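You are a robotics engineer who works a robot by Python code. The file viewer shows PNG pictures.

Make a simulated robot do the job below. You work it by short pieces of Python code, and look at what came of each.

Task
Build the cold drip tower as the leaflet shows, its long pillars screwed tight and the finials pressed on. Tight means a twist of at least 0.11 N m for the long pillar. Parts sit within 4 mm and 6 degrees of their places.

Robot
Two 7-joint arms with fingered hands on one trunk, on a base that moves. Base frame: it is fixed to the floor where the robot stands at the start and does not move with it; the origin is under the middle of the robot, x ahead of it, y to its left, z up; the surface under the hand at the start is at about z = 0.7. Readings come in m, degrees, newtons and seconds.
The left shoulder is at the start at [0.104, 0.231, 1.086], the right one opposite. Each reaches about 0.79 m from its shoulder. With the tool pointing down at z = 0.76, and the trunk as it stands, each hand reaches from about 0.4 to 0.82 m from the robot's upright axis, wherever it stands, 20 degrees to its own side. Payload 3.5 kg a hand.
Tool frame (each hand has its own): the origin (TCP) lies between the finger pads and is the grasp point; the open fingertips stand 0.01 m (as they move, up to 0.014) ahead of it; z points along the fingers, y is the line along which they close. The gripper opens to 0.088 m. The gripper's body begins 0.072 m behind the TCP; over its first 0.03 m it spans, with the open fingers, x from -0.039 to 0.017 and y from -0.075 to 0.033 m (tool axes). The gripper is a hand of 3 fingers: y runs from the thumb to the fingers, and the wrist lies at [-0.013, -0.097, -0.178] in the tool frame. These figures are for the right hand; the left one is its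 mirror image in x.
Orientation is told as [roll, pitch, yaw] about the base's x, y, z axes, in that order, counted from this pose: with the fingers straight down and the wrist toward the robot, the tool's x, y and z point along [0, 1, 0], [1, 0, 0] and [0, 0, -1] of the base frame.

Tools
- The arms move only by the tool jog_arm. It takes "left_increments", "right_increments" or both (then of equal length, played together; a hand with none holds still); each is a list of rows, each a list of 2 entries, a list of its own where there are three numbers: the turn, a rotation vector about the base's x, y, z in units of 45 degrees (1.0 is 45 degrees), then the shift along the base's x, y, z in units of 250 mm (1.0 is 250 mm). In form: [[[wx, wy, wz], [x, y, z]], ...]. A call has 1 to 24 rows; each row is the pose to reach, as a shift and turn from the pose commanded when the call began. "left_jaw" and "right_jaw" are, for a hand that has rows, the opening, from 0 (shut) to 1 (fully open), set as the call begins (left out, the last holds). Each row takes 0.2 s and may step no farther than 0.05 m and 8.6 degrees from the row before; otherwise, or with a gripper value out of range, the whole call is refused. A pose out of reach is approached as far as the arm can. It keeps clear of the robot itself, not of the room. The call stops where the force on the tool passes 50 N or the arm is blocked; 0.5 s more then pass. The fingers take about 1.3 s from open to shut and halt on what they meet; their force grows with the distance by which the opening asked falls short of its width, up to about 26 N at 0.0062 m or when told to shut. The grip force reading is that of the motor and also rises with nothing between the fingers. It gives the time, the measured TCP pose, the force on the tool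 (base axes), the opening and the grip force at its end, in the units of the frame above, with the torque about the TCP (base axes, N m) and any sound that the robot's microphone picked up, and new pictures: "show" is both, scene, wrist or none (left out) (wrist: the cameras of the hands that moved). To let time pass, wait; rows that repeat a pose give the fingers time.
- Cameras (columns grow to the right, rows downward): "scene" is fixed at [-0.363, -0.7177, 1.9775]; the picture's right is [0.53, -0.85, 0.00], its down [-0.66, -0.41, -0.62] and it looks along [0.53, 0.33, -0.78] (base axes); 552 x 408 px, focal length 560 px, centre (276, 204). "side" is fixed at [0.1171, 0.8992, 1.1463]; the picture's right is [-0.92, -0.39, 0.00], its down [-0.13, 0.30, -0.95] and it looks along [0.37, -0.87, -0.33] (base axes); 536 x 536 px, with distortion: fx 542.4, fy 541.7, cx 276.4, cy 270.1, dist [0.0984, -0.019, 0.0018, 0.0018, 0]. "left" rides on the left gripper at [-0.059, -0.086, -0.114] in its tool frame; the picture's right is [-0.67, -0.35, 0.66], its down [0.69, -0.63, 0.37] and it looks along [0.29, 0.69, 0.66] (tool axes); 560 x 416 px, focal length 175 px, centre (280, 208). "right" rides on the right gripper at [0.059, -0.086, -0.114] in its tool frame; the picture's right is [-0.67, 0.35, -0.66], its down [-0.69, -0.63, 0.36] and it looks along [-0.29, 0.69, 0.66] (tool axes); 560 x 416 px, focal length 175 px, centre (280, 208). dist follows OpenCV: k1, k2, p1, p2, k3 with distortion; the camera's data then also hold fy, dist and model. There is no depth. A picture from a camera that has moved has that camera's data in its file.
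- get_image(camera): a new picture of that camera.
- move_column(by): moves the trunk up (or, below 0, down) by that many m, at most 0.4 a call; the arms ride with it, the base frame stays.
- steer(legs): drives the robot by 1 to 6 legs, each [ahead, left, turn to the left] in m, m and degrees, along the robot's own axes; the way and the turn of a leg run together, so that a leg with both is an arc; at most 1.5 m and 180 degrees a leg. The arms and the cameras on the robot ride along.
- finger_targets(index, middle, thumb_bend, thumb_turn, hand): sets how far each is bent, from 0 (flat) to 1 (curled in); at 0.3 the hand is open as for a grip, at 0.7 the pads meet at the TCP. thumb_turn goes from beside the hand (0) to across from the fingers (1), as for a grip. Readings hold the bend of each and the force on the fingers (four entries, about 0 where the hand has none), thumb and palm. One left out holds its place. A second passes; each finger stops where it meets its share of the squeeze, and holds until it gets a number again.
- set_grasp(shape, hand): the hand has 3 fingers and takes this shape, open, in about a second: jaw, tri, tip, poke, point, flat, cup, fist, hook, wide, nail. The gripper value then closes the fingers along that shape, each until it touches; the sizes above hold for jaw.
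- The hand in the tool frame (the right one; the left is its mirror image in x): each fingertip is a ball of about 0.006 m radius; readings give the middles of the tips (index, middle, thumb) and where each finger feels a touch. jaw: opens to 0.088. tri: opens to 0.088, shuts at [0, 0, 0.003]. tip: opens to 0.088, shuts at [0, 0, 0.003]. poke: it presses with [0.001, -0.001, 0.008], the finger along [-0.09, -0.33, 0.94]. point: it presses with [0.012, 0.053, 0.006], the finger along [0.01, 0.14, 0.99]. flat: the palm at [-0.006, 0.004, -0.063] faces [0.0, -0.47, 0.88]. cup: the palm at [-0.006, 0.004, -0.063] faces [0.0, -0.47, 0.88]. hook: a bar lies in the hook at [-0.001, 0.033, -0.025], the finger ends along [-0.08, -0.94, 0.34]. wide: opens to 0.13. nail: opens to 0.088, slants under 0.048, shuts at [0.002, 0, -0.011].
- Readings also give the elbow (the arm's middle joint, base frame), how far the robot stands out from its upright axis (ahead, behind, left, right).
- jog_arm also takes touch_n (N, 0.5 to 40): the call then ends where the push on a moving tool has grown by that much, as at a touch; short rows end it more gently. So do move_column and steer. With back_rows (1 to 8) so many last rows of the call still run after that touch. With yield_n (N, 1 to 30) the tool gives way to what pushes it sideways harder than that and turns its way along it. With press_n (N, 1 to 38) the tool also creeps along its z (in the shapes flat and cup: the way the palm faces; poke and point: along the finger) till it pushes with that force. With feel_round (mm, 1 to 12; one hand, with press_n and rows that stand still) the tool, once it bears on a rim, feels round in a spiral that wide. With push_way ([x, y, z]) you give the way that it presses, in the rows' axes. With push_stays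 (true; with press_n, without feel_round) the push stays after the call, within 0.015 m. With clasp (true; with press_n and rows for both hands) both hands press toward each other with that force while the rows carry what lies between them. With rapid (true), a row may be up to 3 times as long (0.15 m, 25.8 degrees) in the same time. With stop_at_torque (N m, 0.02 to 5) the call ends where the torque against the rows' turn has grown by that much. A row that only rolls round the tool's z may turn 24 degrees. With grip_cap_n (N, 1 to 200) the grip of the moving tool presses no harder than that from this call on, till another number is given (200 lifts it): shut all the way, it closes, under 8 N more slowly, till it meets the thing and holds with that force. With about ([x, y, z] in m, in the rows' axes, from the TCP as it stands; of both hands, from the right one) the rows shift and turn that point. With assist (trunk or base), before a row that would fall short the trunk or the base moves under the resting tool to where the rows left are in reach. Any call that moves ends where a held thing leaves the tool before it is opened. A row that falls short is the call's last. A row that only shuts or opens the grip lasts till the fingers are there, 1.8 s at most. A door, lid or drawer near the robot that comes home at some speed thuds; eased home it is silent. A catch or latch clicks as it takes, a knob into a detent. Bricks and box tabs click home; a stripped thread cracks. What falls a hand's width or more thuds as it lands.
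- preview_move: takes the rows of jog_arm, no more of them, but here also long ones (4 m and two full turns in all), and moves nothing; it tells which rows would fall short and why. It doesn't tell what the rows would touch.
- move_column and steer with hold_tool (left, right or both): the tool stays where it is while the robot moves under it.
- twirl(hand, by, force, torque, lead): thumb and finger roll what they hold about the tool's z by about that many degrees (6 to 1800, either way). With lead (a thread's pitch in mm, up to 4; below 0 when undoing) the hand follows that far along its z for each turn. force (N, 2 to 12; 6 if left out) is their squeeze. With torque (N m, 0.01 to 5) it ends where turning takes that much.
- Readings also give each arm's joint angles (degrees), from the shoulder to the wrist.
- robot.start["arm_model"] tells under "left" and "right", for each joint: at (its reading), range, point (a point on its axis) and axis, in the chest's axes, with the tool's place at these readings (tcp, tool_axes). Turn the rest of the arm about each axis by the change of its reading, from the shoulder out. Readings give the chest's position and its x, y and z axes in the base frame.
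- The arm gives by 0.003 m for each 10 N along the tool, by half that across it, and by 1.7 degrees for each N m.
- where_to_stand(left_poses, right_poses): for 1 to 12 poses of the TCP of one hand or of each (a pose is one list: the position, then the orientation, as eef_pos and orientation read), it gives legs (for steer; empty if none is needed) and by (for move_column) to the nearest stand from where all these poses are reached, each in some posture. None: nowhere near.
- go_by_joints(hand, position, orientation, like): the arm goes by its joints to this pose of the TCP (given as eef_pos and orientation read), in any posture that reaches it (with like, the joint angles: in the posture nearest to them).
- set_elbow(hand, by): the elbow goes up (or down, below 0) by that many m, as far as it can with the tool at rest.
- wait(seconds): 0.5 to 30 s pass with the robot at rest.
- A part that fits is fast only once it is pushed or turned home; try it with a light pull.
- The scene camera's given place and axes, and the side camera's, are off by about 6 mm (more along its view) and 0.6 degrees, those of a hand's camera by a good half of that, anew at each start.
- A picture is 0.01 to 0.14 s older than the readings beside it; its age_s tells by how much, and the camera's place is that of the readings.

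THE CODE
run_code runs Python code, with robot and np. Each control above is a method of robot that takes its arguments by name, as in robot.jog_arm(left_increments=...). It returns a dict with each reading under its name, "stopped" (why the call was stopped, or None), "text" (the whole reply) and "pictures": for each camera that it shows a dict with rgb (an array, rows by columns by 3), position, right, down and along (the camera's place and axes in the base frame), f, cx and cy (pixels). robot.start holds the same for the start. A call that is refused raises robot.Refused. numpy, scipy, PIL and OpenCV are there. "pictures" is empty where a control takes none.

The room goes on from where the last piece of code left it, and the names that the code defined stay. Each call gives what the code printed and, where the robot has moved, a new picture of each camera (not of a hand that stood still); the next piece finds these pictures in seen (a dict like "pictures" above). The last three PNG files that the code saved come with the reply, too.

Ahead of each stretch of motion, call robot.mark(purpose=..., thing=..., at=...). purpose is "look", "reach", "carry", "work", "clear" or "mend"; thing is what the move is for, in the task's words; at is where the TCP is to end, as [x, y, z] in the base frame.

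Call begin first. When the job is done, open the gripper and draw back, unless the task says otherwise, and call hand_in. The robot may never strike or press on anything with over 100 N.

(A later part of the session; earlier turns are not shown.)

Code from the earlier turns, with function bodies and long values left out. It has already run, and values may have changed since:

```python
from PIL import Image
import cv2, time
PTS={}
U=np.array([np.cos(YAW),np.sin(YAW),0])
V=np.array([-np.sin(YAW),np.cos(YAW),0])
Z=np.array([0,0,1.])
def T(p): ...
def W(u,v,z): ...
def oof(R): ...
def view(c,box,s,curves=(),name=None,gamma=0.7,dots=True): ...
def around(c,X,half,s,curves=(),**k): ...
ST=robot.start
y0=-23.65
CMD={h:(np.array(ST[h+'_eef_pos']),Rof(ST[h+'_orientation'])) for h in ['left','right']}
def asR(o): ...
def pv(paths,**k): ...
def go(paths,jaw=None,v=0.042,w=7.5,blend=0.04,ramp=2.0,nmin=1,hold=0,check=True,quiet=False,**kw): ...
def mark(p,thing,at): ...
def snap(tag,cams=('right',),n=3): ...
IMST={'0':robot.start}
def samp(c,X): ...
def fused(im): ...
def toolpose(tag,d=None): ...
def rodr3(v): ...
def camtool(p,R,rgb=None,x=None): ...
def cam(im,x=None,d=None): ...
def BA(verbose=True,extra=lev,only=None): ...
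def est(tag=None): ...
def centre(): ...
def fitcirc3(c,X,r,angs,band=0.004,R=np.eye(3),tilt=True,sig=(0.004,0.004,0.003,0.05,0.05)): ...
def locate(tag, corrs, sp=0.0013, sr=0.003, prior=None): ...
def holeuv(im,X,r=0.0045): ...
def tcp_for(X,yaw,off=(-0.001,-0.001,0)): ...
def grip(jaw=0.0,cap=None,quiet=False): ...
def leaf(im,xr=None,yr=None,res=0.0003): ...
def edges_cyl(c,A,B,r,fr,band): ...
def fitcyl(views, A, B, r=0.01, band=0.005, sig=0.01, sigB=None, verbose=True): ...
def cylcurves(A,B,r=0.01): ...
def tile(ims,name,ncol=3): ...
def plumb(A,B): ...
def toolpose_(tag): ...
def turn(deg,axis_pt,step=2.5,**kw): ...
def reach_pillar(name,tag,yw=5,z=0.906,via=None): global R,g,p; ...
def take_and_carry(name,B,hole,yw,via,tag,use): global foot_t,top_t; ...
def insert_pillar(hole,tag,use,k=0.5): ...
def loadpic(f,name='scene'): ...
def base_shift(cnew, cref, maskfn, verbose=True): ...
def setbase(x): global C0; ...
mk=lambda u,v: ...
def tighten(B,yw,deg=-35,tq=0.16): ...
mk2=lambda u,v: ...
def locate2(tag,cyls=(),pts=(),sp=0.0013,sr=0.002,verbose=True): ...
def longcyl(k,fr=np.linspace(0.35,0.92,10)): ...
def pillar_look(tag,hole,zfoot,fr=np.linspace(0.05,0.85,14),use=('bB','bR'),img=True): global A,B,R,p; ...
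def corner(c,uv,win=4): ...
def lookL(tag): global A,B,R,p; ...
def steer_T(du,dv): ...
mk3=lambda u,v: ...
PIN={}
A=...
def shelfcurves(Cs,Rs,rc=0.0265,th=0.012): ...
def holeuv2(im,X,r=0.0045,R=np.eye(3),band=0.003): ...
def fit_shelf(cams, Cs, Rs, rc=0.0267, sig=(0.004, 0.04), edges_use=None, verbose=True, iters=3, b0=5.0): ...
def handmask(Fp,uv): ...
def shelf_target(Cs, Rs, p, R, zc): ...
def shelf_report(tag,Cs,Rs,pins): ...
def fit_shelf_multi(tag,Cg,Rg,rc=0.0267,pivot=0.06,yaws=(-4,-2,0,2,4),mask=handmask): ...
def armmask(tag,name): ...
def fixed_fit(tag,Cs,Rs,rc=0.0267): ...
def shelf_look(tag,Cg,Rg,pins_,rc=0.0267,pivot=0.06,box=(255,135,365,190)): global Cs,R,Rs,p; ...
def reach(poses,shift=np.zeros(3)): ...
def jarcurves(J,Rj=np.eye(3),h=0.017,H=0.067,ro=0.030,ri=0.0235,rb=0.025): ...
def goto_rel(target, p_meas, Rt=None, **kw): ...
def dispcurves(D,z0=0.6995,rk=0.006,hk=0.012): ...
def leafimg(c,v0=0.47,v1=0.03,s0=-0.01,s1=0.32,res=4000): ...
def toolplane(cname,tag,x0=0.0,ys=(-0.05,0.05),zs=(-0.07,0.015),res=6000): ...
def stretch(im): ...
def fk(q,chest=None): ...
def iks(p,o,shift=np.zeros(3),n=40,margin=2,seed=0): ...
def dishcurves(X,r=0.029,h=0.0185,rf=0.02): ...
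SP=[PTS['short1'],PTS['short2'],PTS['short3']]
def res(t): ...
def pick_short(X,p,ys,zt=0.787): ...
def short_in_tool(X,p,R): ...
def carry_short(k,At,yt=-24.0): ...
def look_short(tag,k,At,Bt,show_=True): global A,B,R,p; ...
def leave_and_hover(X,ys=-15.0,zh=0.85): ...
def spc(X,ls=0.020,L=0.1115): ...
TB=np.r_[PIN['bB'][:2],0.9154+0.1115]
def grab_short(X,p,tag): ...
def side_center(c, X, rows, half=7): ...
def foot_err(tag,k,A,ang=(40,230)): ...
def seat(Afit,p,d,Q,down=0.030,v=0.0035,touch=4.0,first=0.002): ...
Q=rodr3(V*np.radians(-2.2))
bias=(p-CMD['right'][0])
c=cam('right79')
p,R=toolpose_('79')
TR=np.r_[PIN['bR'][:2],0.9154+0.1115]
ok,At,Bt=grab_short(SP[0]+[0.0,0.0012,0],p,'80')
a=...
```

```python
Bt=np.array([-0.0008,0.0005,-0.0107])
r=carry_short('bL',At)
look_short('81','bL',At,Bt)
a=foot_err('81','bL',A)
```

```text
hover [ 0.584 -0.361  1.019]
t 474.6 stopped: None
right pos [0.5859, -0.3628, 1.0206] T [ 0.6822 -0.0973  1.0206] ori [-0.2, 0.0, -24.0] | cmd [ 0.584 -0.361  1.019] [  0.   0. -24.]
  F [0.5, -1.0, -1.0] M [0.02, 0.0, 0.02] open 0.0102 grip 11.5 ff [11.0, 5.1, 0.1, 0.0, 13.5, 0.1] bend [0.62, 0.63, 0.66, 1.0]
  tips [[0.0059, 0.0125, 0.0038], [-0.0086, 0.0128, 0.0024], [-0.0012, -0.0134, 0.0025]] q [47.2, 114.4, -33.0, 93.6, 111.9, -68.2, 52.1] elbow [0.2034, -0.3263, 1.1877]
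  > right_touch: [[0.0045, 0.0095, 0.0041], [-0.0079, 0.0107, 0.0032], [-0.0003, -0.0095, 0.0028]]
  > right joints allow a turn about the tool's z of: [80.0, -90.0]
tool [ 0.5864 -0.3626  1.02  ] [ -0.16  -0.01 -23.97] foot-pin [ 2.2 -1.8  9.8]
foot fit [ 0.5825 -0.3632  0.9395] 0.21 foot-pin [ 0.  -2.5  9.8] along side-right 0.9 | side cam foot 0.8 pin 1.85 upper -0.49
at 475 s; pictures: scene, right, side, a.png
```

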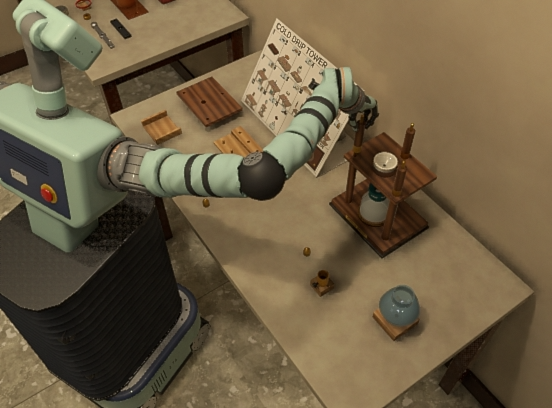

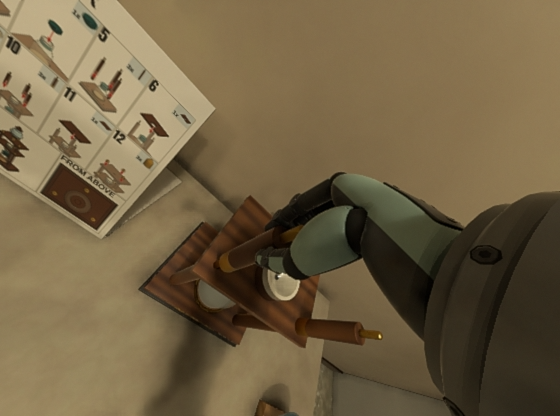

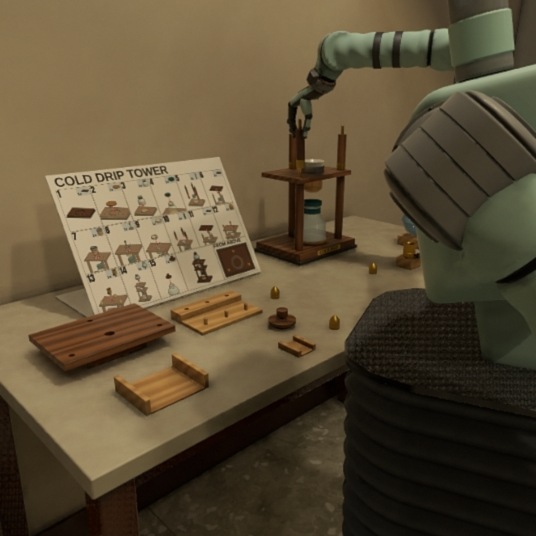

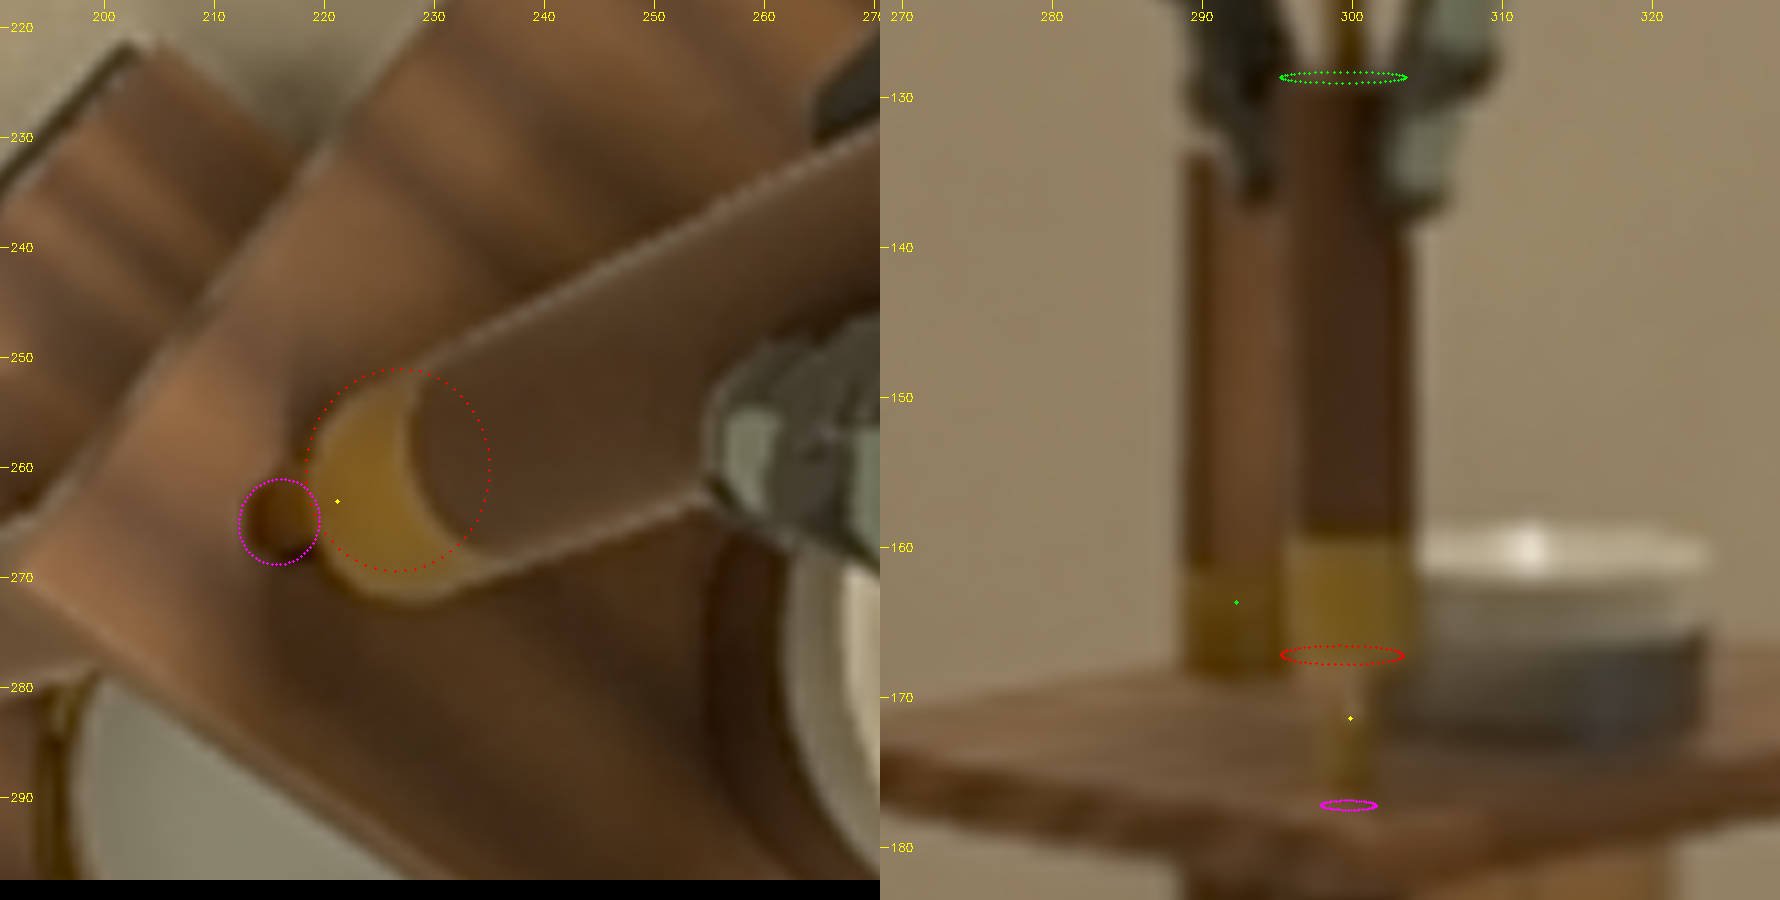

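```python
At=R.T@(a[0]-p); print(At)
Q=rodr3(V*np.radians(-2.2))@rodr3(U*np.radians(0.6))
mark('carry','short pillar',CMD['right'][0]-[0,0,0.024])
r=seat(a[0],p,[0.0007,0.0019,0],Q,down=0.029,first=0.002)
look_short('82','bL',At,Bt)
```

```text
[-0.0019 -0.0033  0.0805]
t 477.2 stopped: stopped in row 11 (right hand): the force on the tool changed by as much as was asked; the commanded pose now lies on the row's line, as far along as the tool got
right pos [0.5807, -0.3596, 0.9981] T [ 0.6762 -0.0965  0.9981] ori [0.6, -1.9, -24.0] | cmd [ 0.5807 -0.3596  0.9981] [  0.6  -1.9 -24. ]
  F [0.3, -0.3, 1.2] M [-0.03, -0.01, 0.0] open 0.0103 grip 12.4 ff [11.1, 4.7, 0.0, 0.0, 13.2, 0.0] bend [0.63, 0.64, 0.66, 1.0]
  tips [[0.0059, 0.0125, 0.0038], [-0.0086, 0.0128, 0.0024], [-0.0004, -0.014, 0.0033]] q [45.0, 117.6, -37.6, 97.8, 108.3, -57.3, 52.3] elbow [0.1969, -0.3214, 1.1975]
  > right_touch: [[0.0039, 0.0103, 0.0042], [-0.0072, 0.01, 0.0029], [0.0009, -0.0105, 0.0032]]
  > right joints allow a turn about the tool's z of: [80.0, -90.0]
  > stopped in row 11 (right hand): the force on the tool changed by as much as was asked; the commanded pose now lies on the row's line, as far along as the tool got
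tool [ 0.5819 -0.3602  0.9978] [  0.66  -1.87 -23.99] foot-pin [ -1.5  -0.1 -12.5]
at 477 s; pictures: scene, right, side, a.png
```

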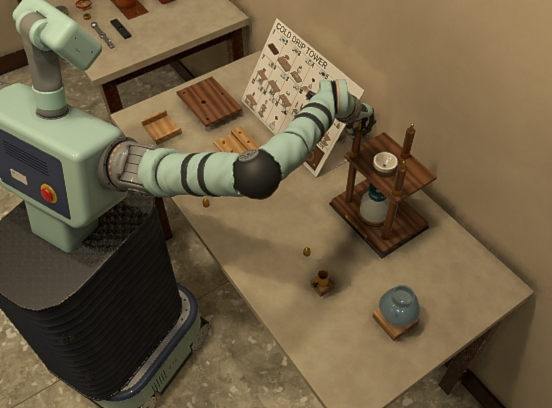

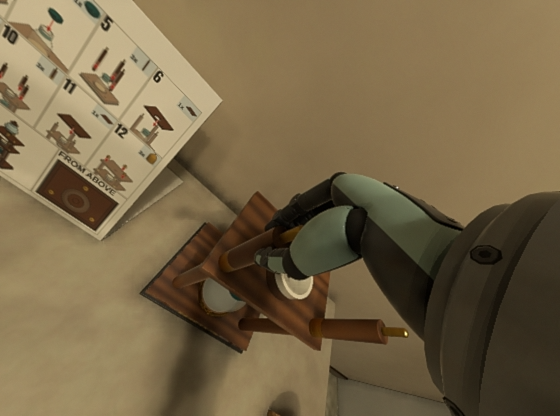

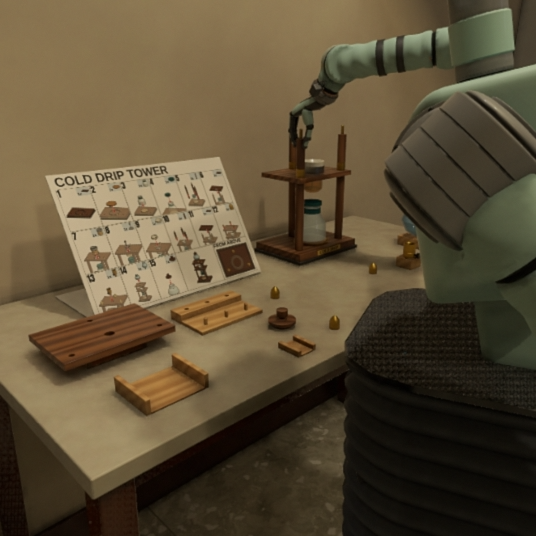

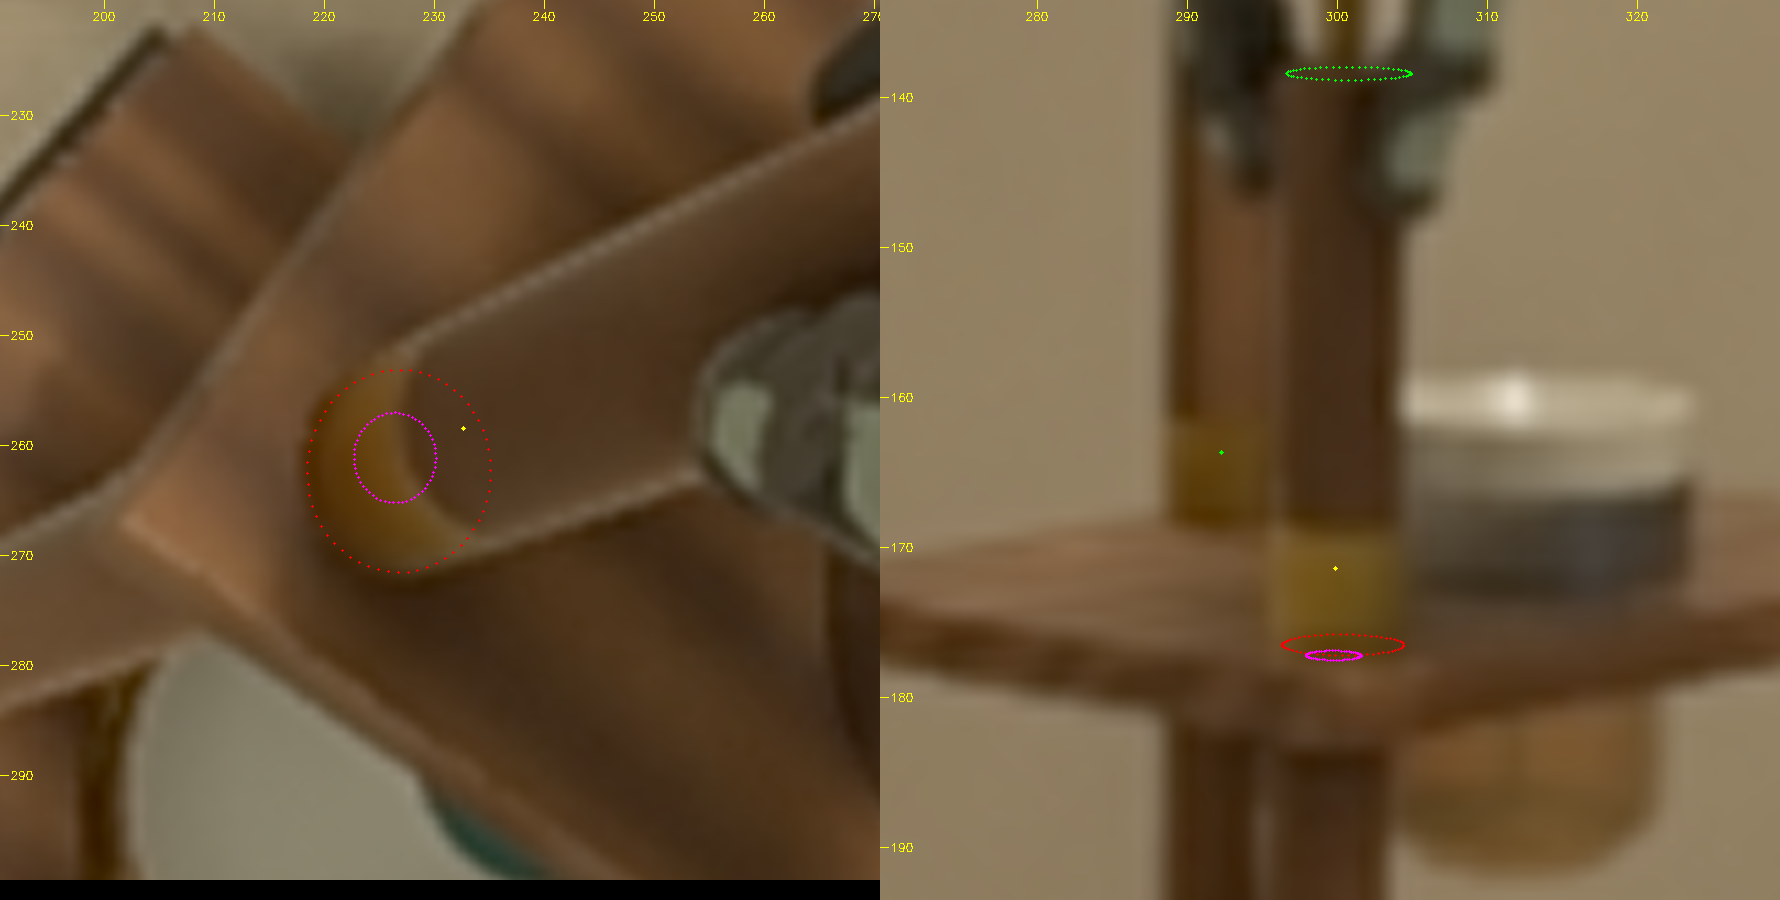

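```python
def tp(tag): 
    im=toolplane('side',tag,ys=(-0.07,0.07),zs=(-0.06,0.015),res=4200)
    s=IMST[tag]; cv2.putText(im,f"{s['right_bend'][:3]} F{s['right_gripper_force']}",(130,20),0,0.6,(255,255,0),2); return im
ims=[tp(t) for t in ('38','40','41','3','29','37','6','54','69')]
Image.fromarray(np.vstack([np.hstack(ims[i:i+3]) for i in (0,3,6)])).save('a.png')
```

```text
at 477 s; pictures: a.png
```

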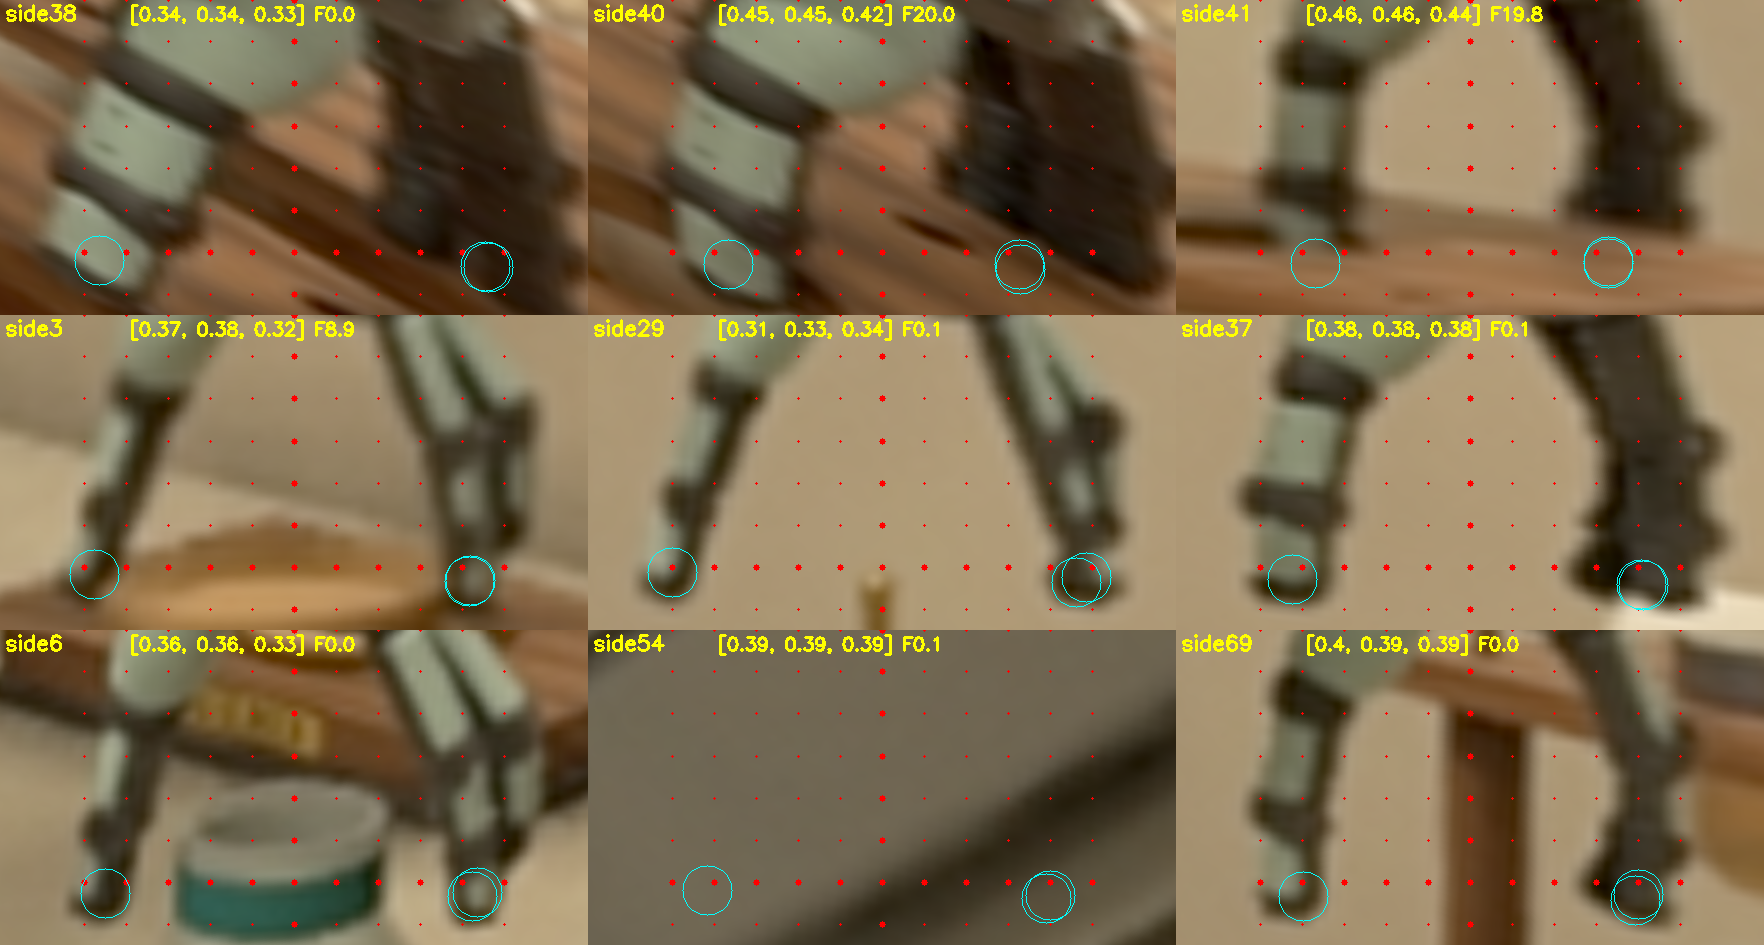

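```python
fL,fR,fB=PTS['tL'],PTS['tR'],PTS['tB']
ev=(fL-fR)*[1,1,0]; ev/=np.linalg.norm(ev); eu=np.cross(ev,Z); Rg=np.array([eu,ev,Z]).T; Cg=(fL+fR)/2+0.030*eu; Cg[2]=0.735
print(Cg,T(Cg),np.degrees(np.arctan2(eu[1],eu[0])))
Rtl=rodr3(ev*np.radians(-2.5))@asR(np.degrees(np.arctan2(eu[1],eu[0])))
th=np.array([0,-0.05,0.001])
hov=Cg+[0,0,0.016]-Rtl@th; print(hov,T(hov))
pc,Rc=CMD['right']
wps=[(np.r_[pc[:2],1.075],Rc,0.025),(W(0.62,0.15,1.05),y0,0.12),(hov+[0,0,0.10],Rtl,0.08),(hov,Rtl)]
pv({'right':wps+[(hov-[0,0,0.025],Rtl)]})
```

```text
[0.7036 0.2351 0.735 ] [0.5502 0.4976 0.735 ] -23.668375298759038
[0.7493 0.2151 0.7542] [0.6001 0.4976 0.7542]
22 rows: every row is in reach
right fingertips at the last pose, as now bent (base frame): [[0.765, 0.216, 0.726], [0.759, 0.202, 0.727], [0.738, 0.221, 0.726]]
at 477 s; pictures: scene, side
```

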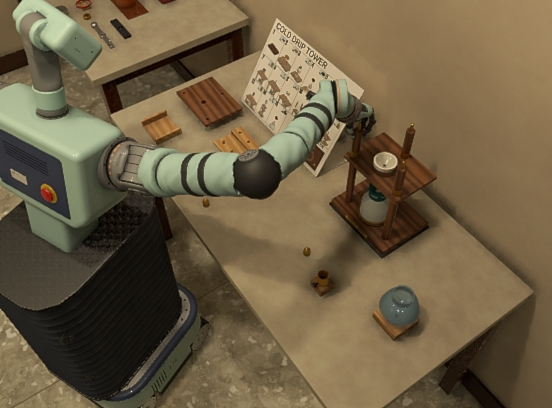

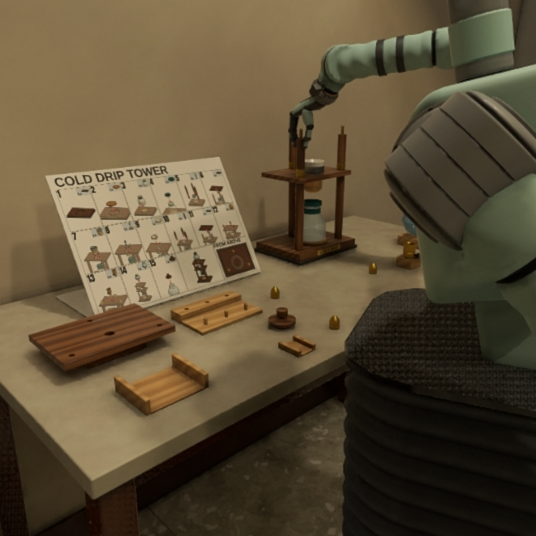

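```python
mark('clear','short pillar',pc+[0,0,0.06])
r=grip(0.4,quiet=True); print(r['right_opening'],r['right_wrist_force'],r['right_finger forces'])
mark('reach','top shelf',hov-[0,0,0.024])
r=go(wps,jaw=1.0)
snap('83',('right','side','scene'),4); c=cam('right83'); p,R=toolpose_('83'); print(p,oof(R))
Cs,Rs=fit_shelf_multi('83',Cg,Rg,rc=0.0085,pivot=0.0,yaws=(0,))
tips=np.array(ST['right_fingertips']); print('thumb rel hole',Rs.T@(p+R@tips[2]-Cs),'fingers',Rs.T@(p+R@tips[0]-Cs),Rs.T@(p+R@tips[1]-Cs))
tile([view(c,(130,150,370,390),4,shelfcurves(Cs,Rs,0.0085)),around(cam('side83'),Cs+0.04*eu+[0,0,0.02],55,8,shelfcurves(Cs,Rs,0.0085))],'a.png')
```

```text
0.0356 [-0.2, -0.1, 0.6] [0.1, 0.0, 0.0, 0.0, 0.0, 0.1]
t 484.6 stopped: None
right pos [0.7497, 0.2147, 0.7547] T [0.6006 0.4974 0.7547] ori [-0.4, -2.6, -23.9] | cmd [0.7493 0.2151 0.7542] [  0.   -2.5 -23.7]
  F [0.2, 0.1, -0.7] M [0.04, 0.0, -0.02] open 0.088 grip 0.1 ff [0.0, 0.0, 0.0, 0.1, 0.0, 0.0] bend [0.3, 0.3, 0.3, 0.97]
  tips [[0.0052, 0.0493, 0.0023], [-0.0096, 0.0498, 0.004], [-0.0002, -0.0492, 0.0006]] q [86.6, 5.7, -68.4, 42.6, 57.2, -89.4, 112.4] elbow [0.4592, 0.0395, 0.9831]
  > right joints allow a turn about the tool's z of: [10.0, -100.0]
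[0.7503 0.2146 0.7541] [ -0.3189  -2.5422 -23.8903]
shelf [0.7034 0.2342 0.7356] rot vs table (about u,v,z deg) [ 0.12  0.18 -0.08] sd [0.1  0.09 0.05] [0.06 0.06 0.09] n [113] med 0.49
thumb rel hole [0.0017 0.0009 0.0157] fingers [0.1002 0.006  0.0187] [ 0.1007 -0.0088  0.0171]
at 485 s; pictures: scene, right, side, a.png
```

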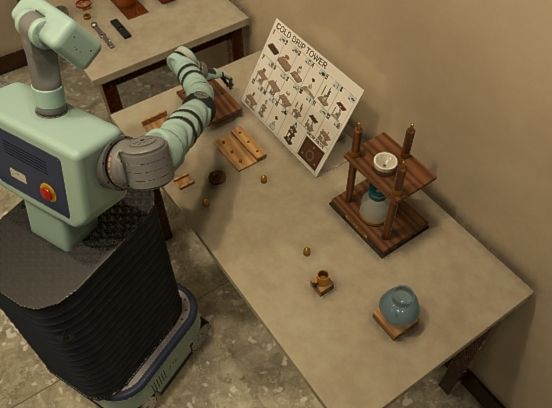

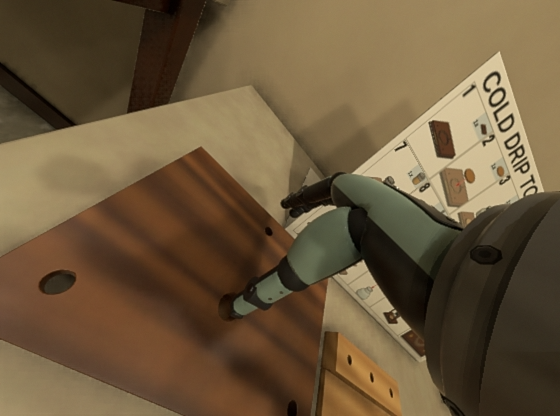

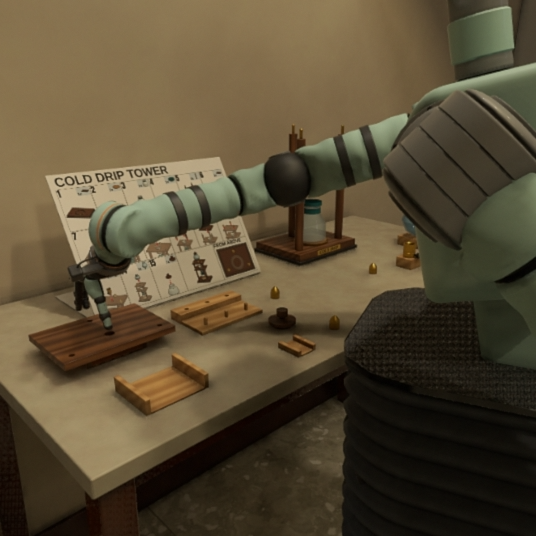

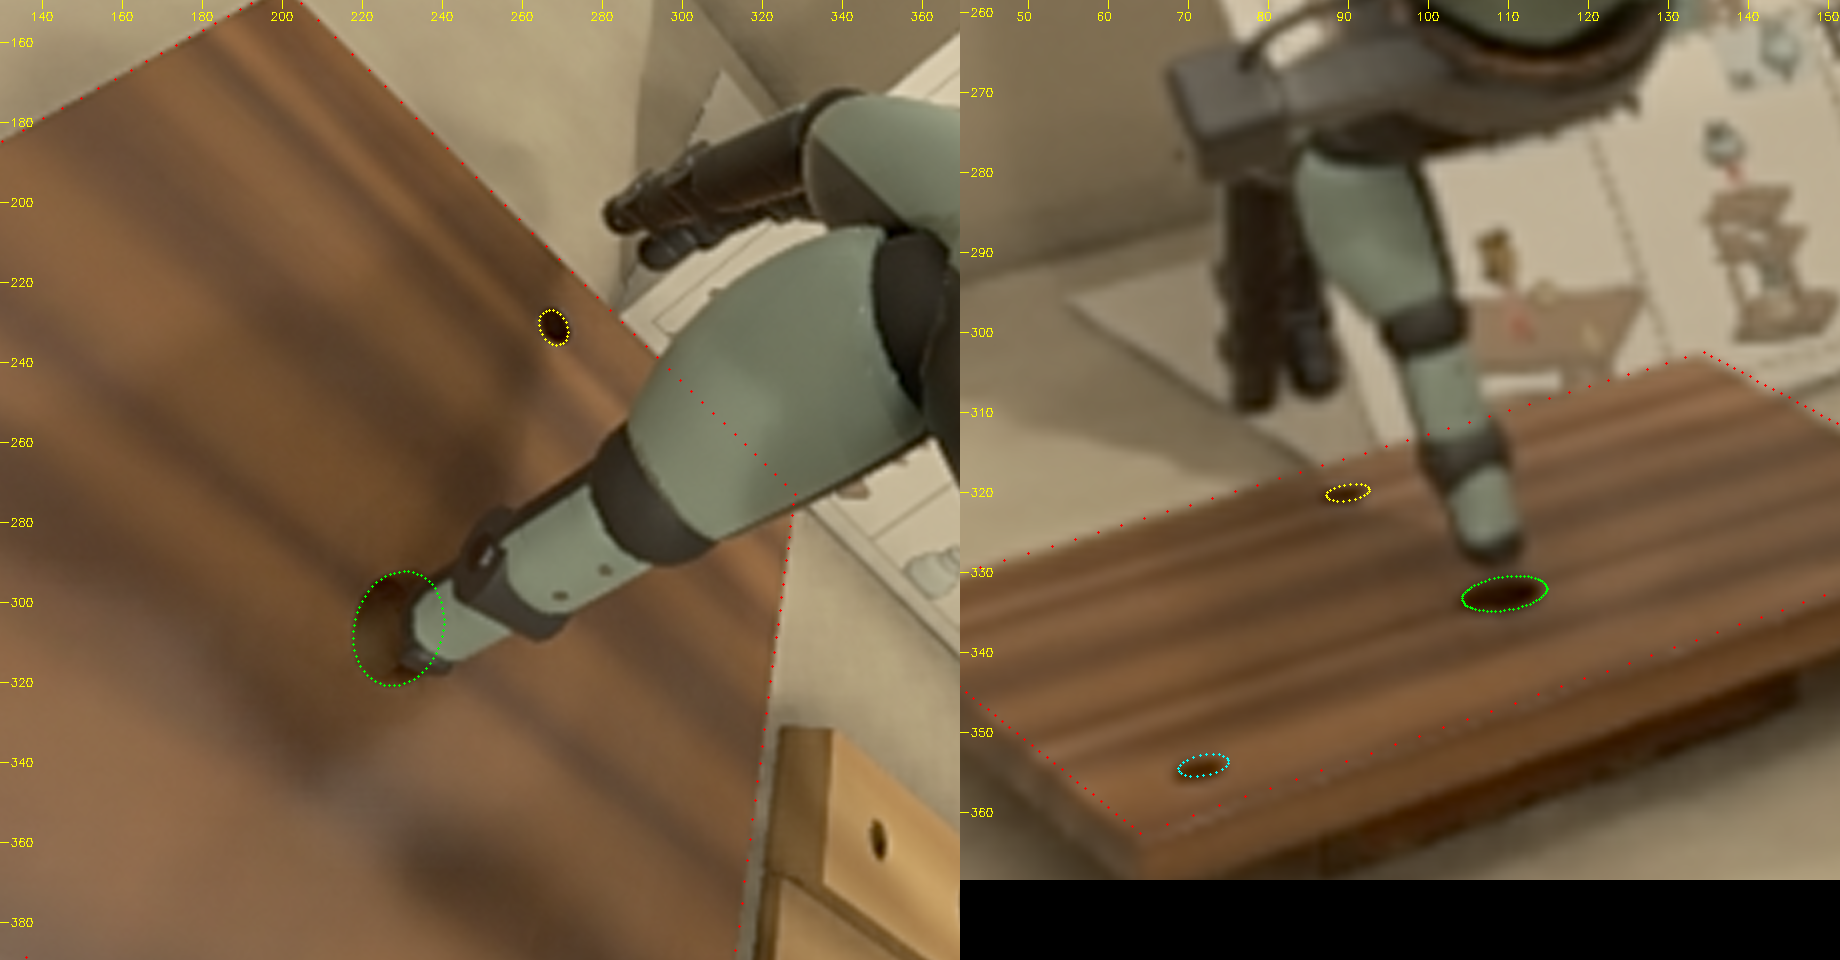

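```python
TOP=dict(C=Cs.copy(),R=Rs.copy())
pc,Rc=CMD['right']
d1=-0.0008*eu-0.0009*ev+[0,0,-0.008]; d2=-0.0017*eu-0.0009*ev+[0,0,-0.0232]
mark('reach','top shelf',pc+d2)
r=go([(pc+d1,Rc,0.002),(pc+d2,Rc)],v=0.005,touch_n=3.8)
snap('84',('right','side'),4); c=cam('right84'); p,R=toolpose_('84'); print(p,oof(R))
Cs,Rs=fit_shelf_multi('84',TOP['C'],TOP['R'],rc=0.0085,pivot=0.0,yaws=(0,))
def tipsrel(): 
    tips=np.array(ST['right_fingertips']); print('thumb',(Rs.T@(p+R@tips[2]-Cs)*1e3).round(1),'fingers',(Rs.T@(p+R@tips[0]-Cs)*1e3).round(1),(Rs.T@(p+R@tips[1]-Cs)*1e3).round(1),'shelf in tool',(R.T@(Cs-p)*1e3).round(1),'tilt in tool',oof(R).round(1))
tipsrel()
tile([view(c,(200,170,340,340),6,shelfcurves(Cs,Rs,0.0085)),around(cam('side84'),Cs+0.04*eu+[0,0,0.02],45,10,shelfcurves(Cs,Rs,0.0085))],'a.png')
```

```text
t 486.1 stopped: stopped in row 5 (right hand): the force on the tool changed by as much as was asked; the commanded pose now lies on the row's line, as far along as the tool got
right pos [0.7473, 0.2159, 0.7448] T [0.5979 0.4975 0.7448] ori [-0.4, -2.6, -24.1] | cmd [0.7473 0.2159 0.7448] [ -0.4  -2.6 -24.1]
  F [-0.1, 0.3, 0.8] M [0.03, 0.06, 0.02] open 0.088 grip 0.1 ff [0.0, 0.0, 0.1, 0.1, 0.3, 0.0] bend [0.3, 0.3, 0.3, 0.97]
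  tips [[0.0052, 0.0493, 0.0023], [-0.0096, 0.0498, 0.004], [0.0004, -0.051, 0.001]] q [86.0, 4.6, -68.7, 40.8, 56.2, -87.9, 111.9] elbow [0.4551, 0.0397, 0.9786]
  > right_touch: [-, -, [0.0025, -0.0565, 0.0049]]
  > right joints allow a turn about the tool's z of: [10.0, -90.0]
  > stopped in row 5 (right hand): the force on the tool changed by as much as was asked; the commanded pose now lies on the row's line, as far along as the tool got
[0.7481 0.2162 0.7445] [ -0.3502  -2.5379 -23.9708]
shelf [0.7022 0.2346 0.7358] rot vs table (about u,v,z deg) [ 0.17  0.14 -0.12] sd [0.08 0.08 0.05] [0.06 0.05 0.08] n [101] med 0.49
thumb [-1.5  2.3  5.4] fingers [98.7  6.7  8.7] [99.3 -8.1  7.2] shelf in tool [ -1.8 -49.7   6.4] tilt in tool [ -0.4  -2.5 -24. ]
at 486 s; pictures: scene, right, side, a.png
```

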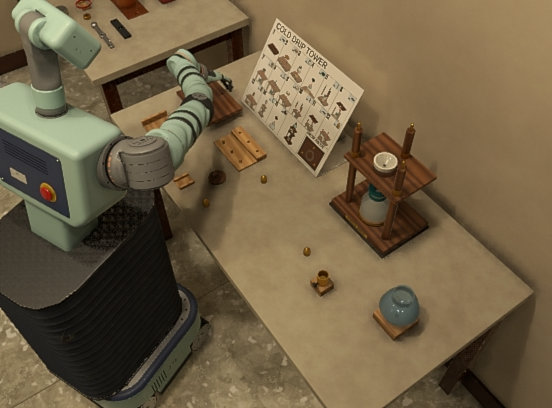

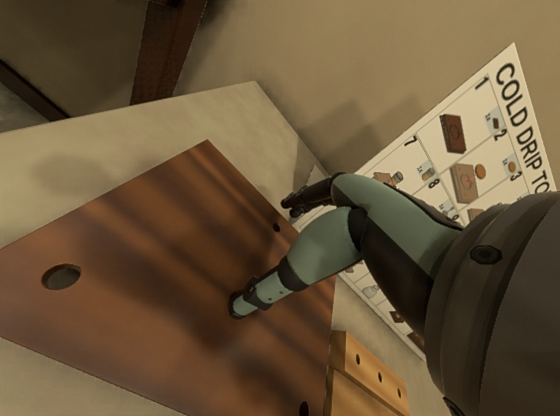

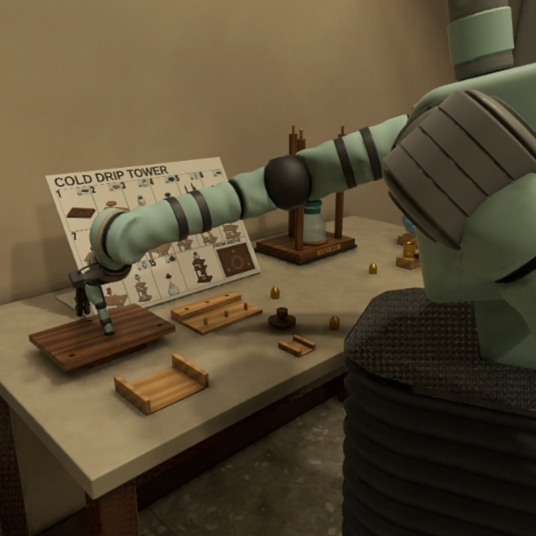

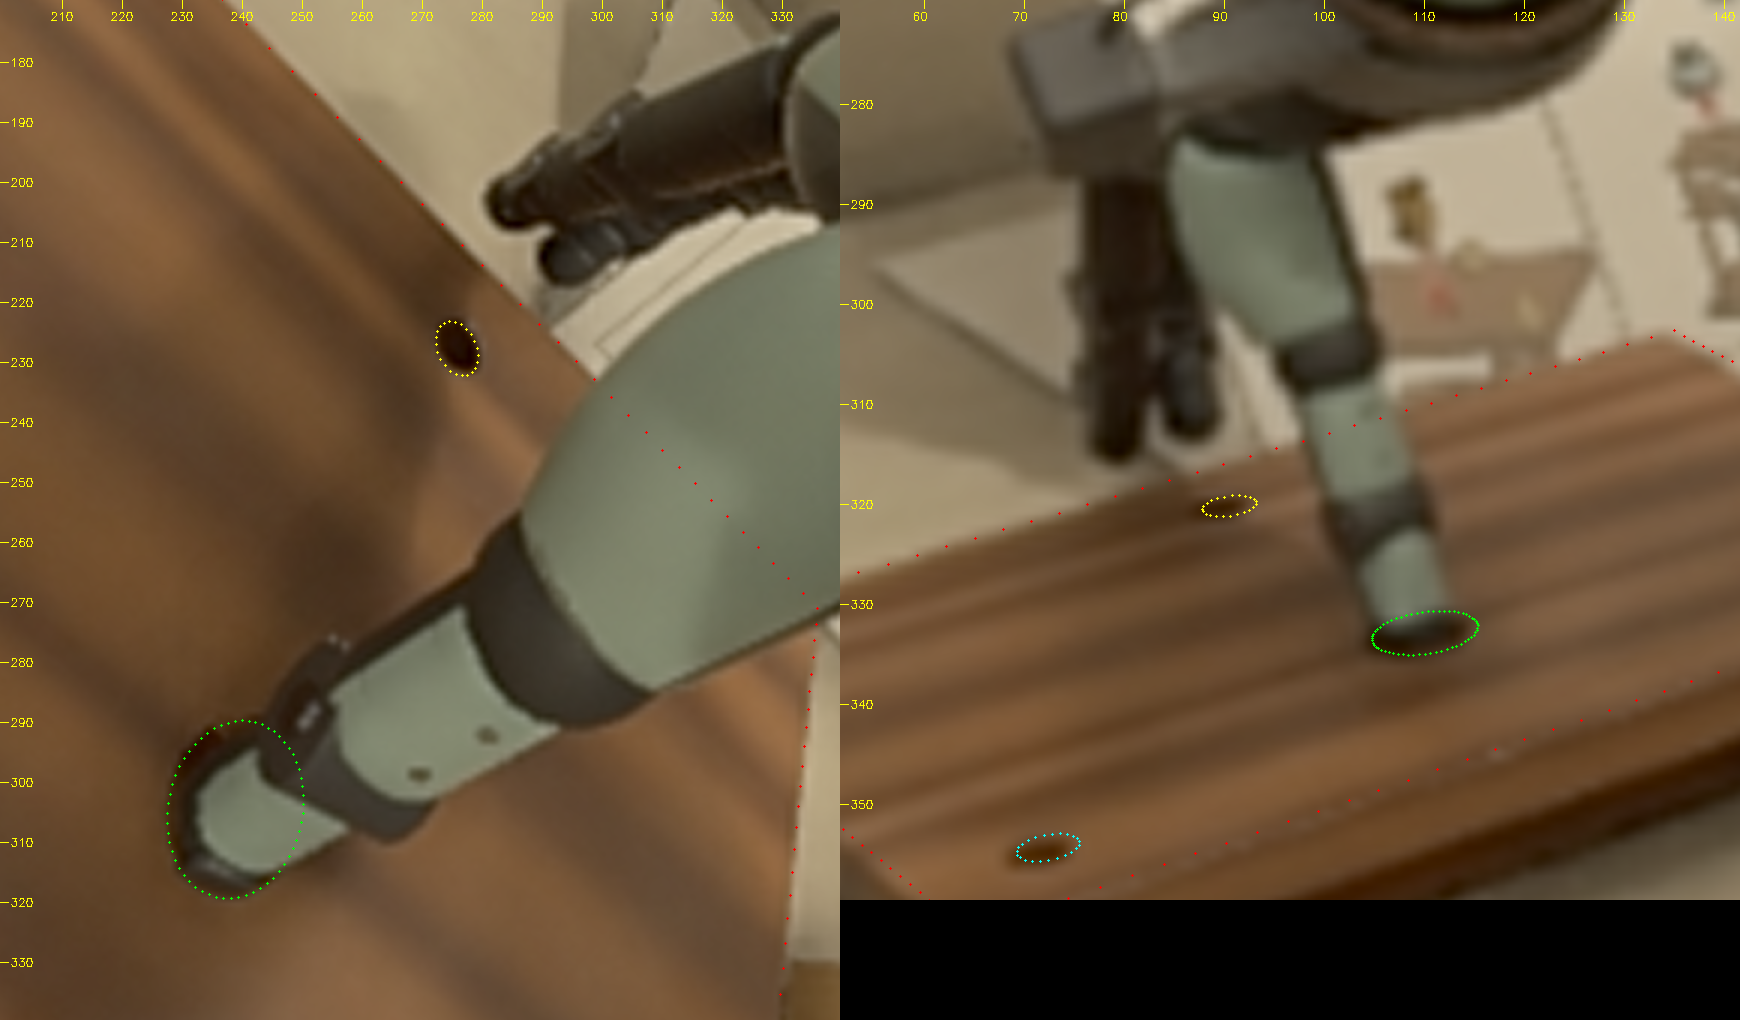

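```python
pc,Rc=CMD['right']
d1=0.0012*eu-0.0020*ev+[0,0,0.0003]; d15=0.0012*eu-0.0020*ev+[0,0,-0.005]; d2=0.0002*eu-0.0020*ev+[0,0,-0.0132]
mark('reach','top shelf',pc+d2)
r=go([(pc+d1,Rc,0.0005),(pc+d15,Rc,0.002),(pc+d2,Rc)],v=0.0025,touch_n=3.8)
snap('85',('right','side'),4); c=cam('right85'); p,R=toolpose_('85'); print(p,oof(R))
Cs,Rs=fit_shelf_multi('85',Cs,Rs,rc=0.0085,pivot=0.0,yaws=(0,)); tipsrel()
tile([view(c,(200,170,340,340),6,shelfcurves(Cs,Rs,0.0085)),around(cam('side85'),Cs+0.04*eu+[0,0,0.02],45,10,shelfcurves(Cs,Rs,0.0085))],'a.png')
```

```text
t 488.2 stopped: None
right pos [0.7484, 0.2131, 0.7304] T [0.6001 0.4954 0.7304] ori [-0.6, -2.6, -24.0] | cmd [0.7467 0.214  0.7316] [ -0.4  -2.6 -24.1]
  F [-0.9, 0.1, -0.3] M [0.0, -0.02, 0.01] open 0.088 grip 0.0 ff [0.1, 0.0, 0.0, 0.1, 0.5, 0.0] bend [0.3, 0.3, 0.3, 0.97]
  tips [[0.0052, 0.0493, 0.0023], [-0.0096, 0.0498, 0.004], [0.0004, -0.051, 0.001]] q [85.2, 3.5, -69.4, 38.3, 54.7, -85.2, 111.0] elbow [0.4505, 0.0446, 0.9771]
  > right_touch: [-, -, [0.0009, -0.041, -0.0069]]
  > right joints allow a turn about the tool's z of: [10.0, -90.0]
[0.7487 0.2136 0.7306] [ -0.4653  -2.5605 -23.9621]
shelf [0.7024 0.2345 0.7352] rot vs table (about u,v,z deg) [ 0.17  0.22 -0.2 ] sd [0.1  0.1  0.06] [0.06 0.09 0.13] n [76] med 0.37
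thumb [-0.   0.1 -7.9] fingers [100.2   4.7  -4.4] [100.8 -10.2  -5.9] shelf in tool [  0.2 -50.6  -6.9] tilt in tool [ -0.5  -2.6 -24. ]
at 488 s; pictures: scene, right, side, a.png
```

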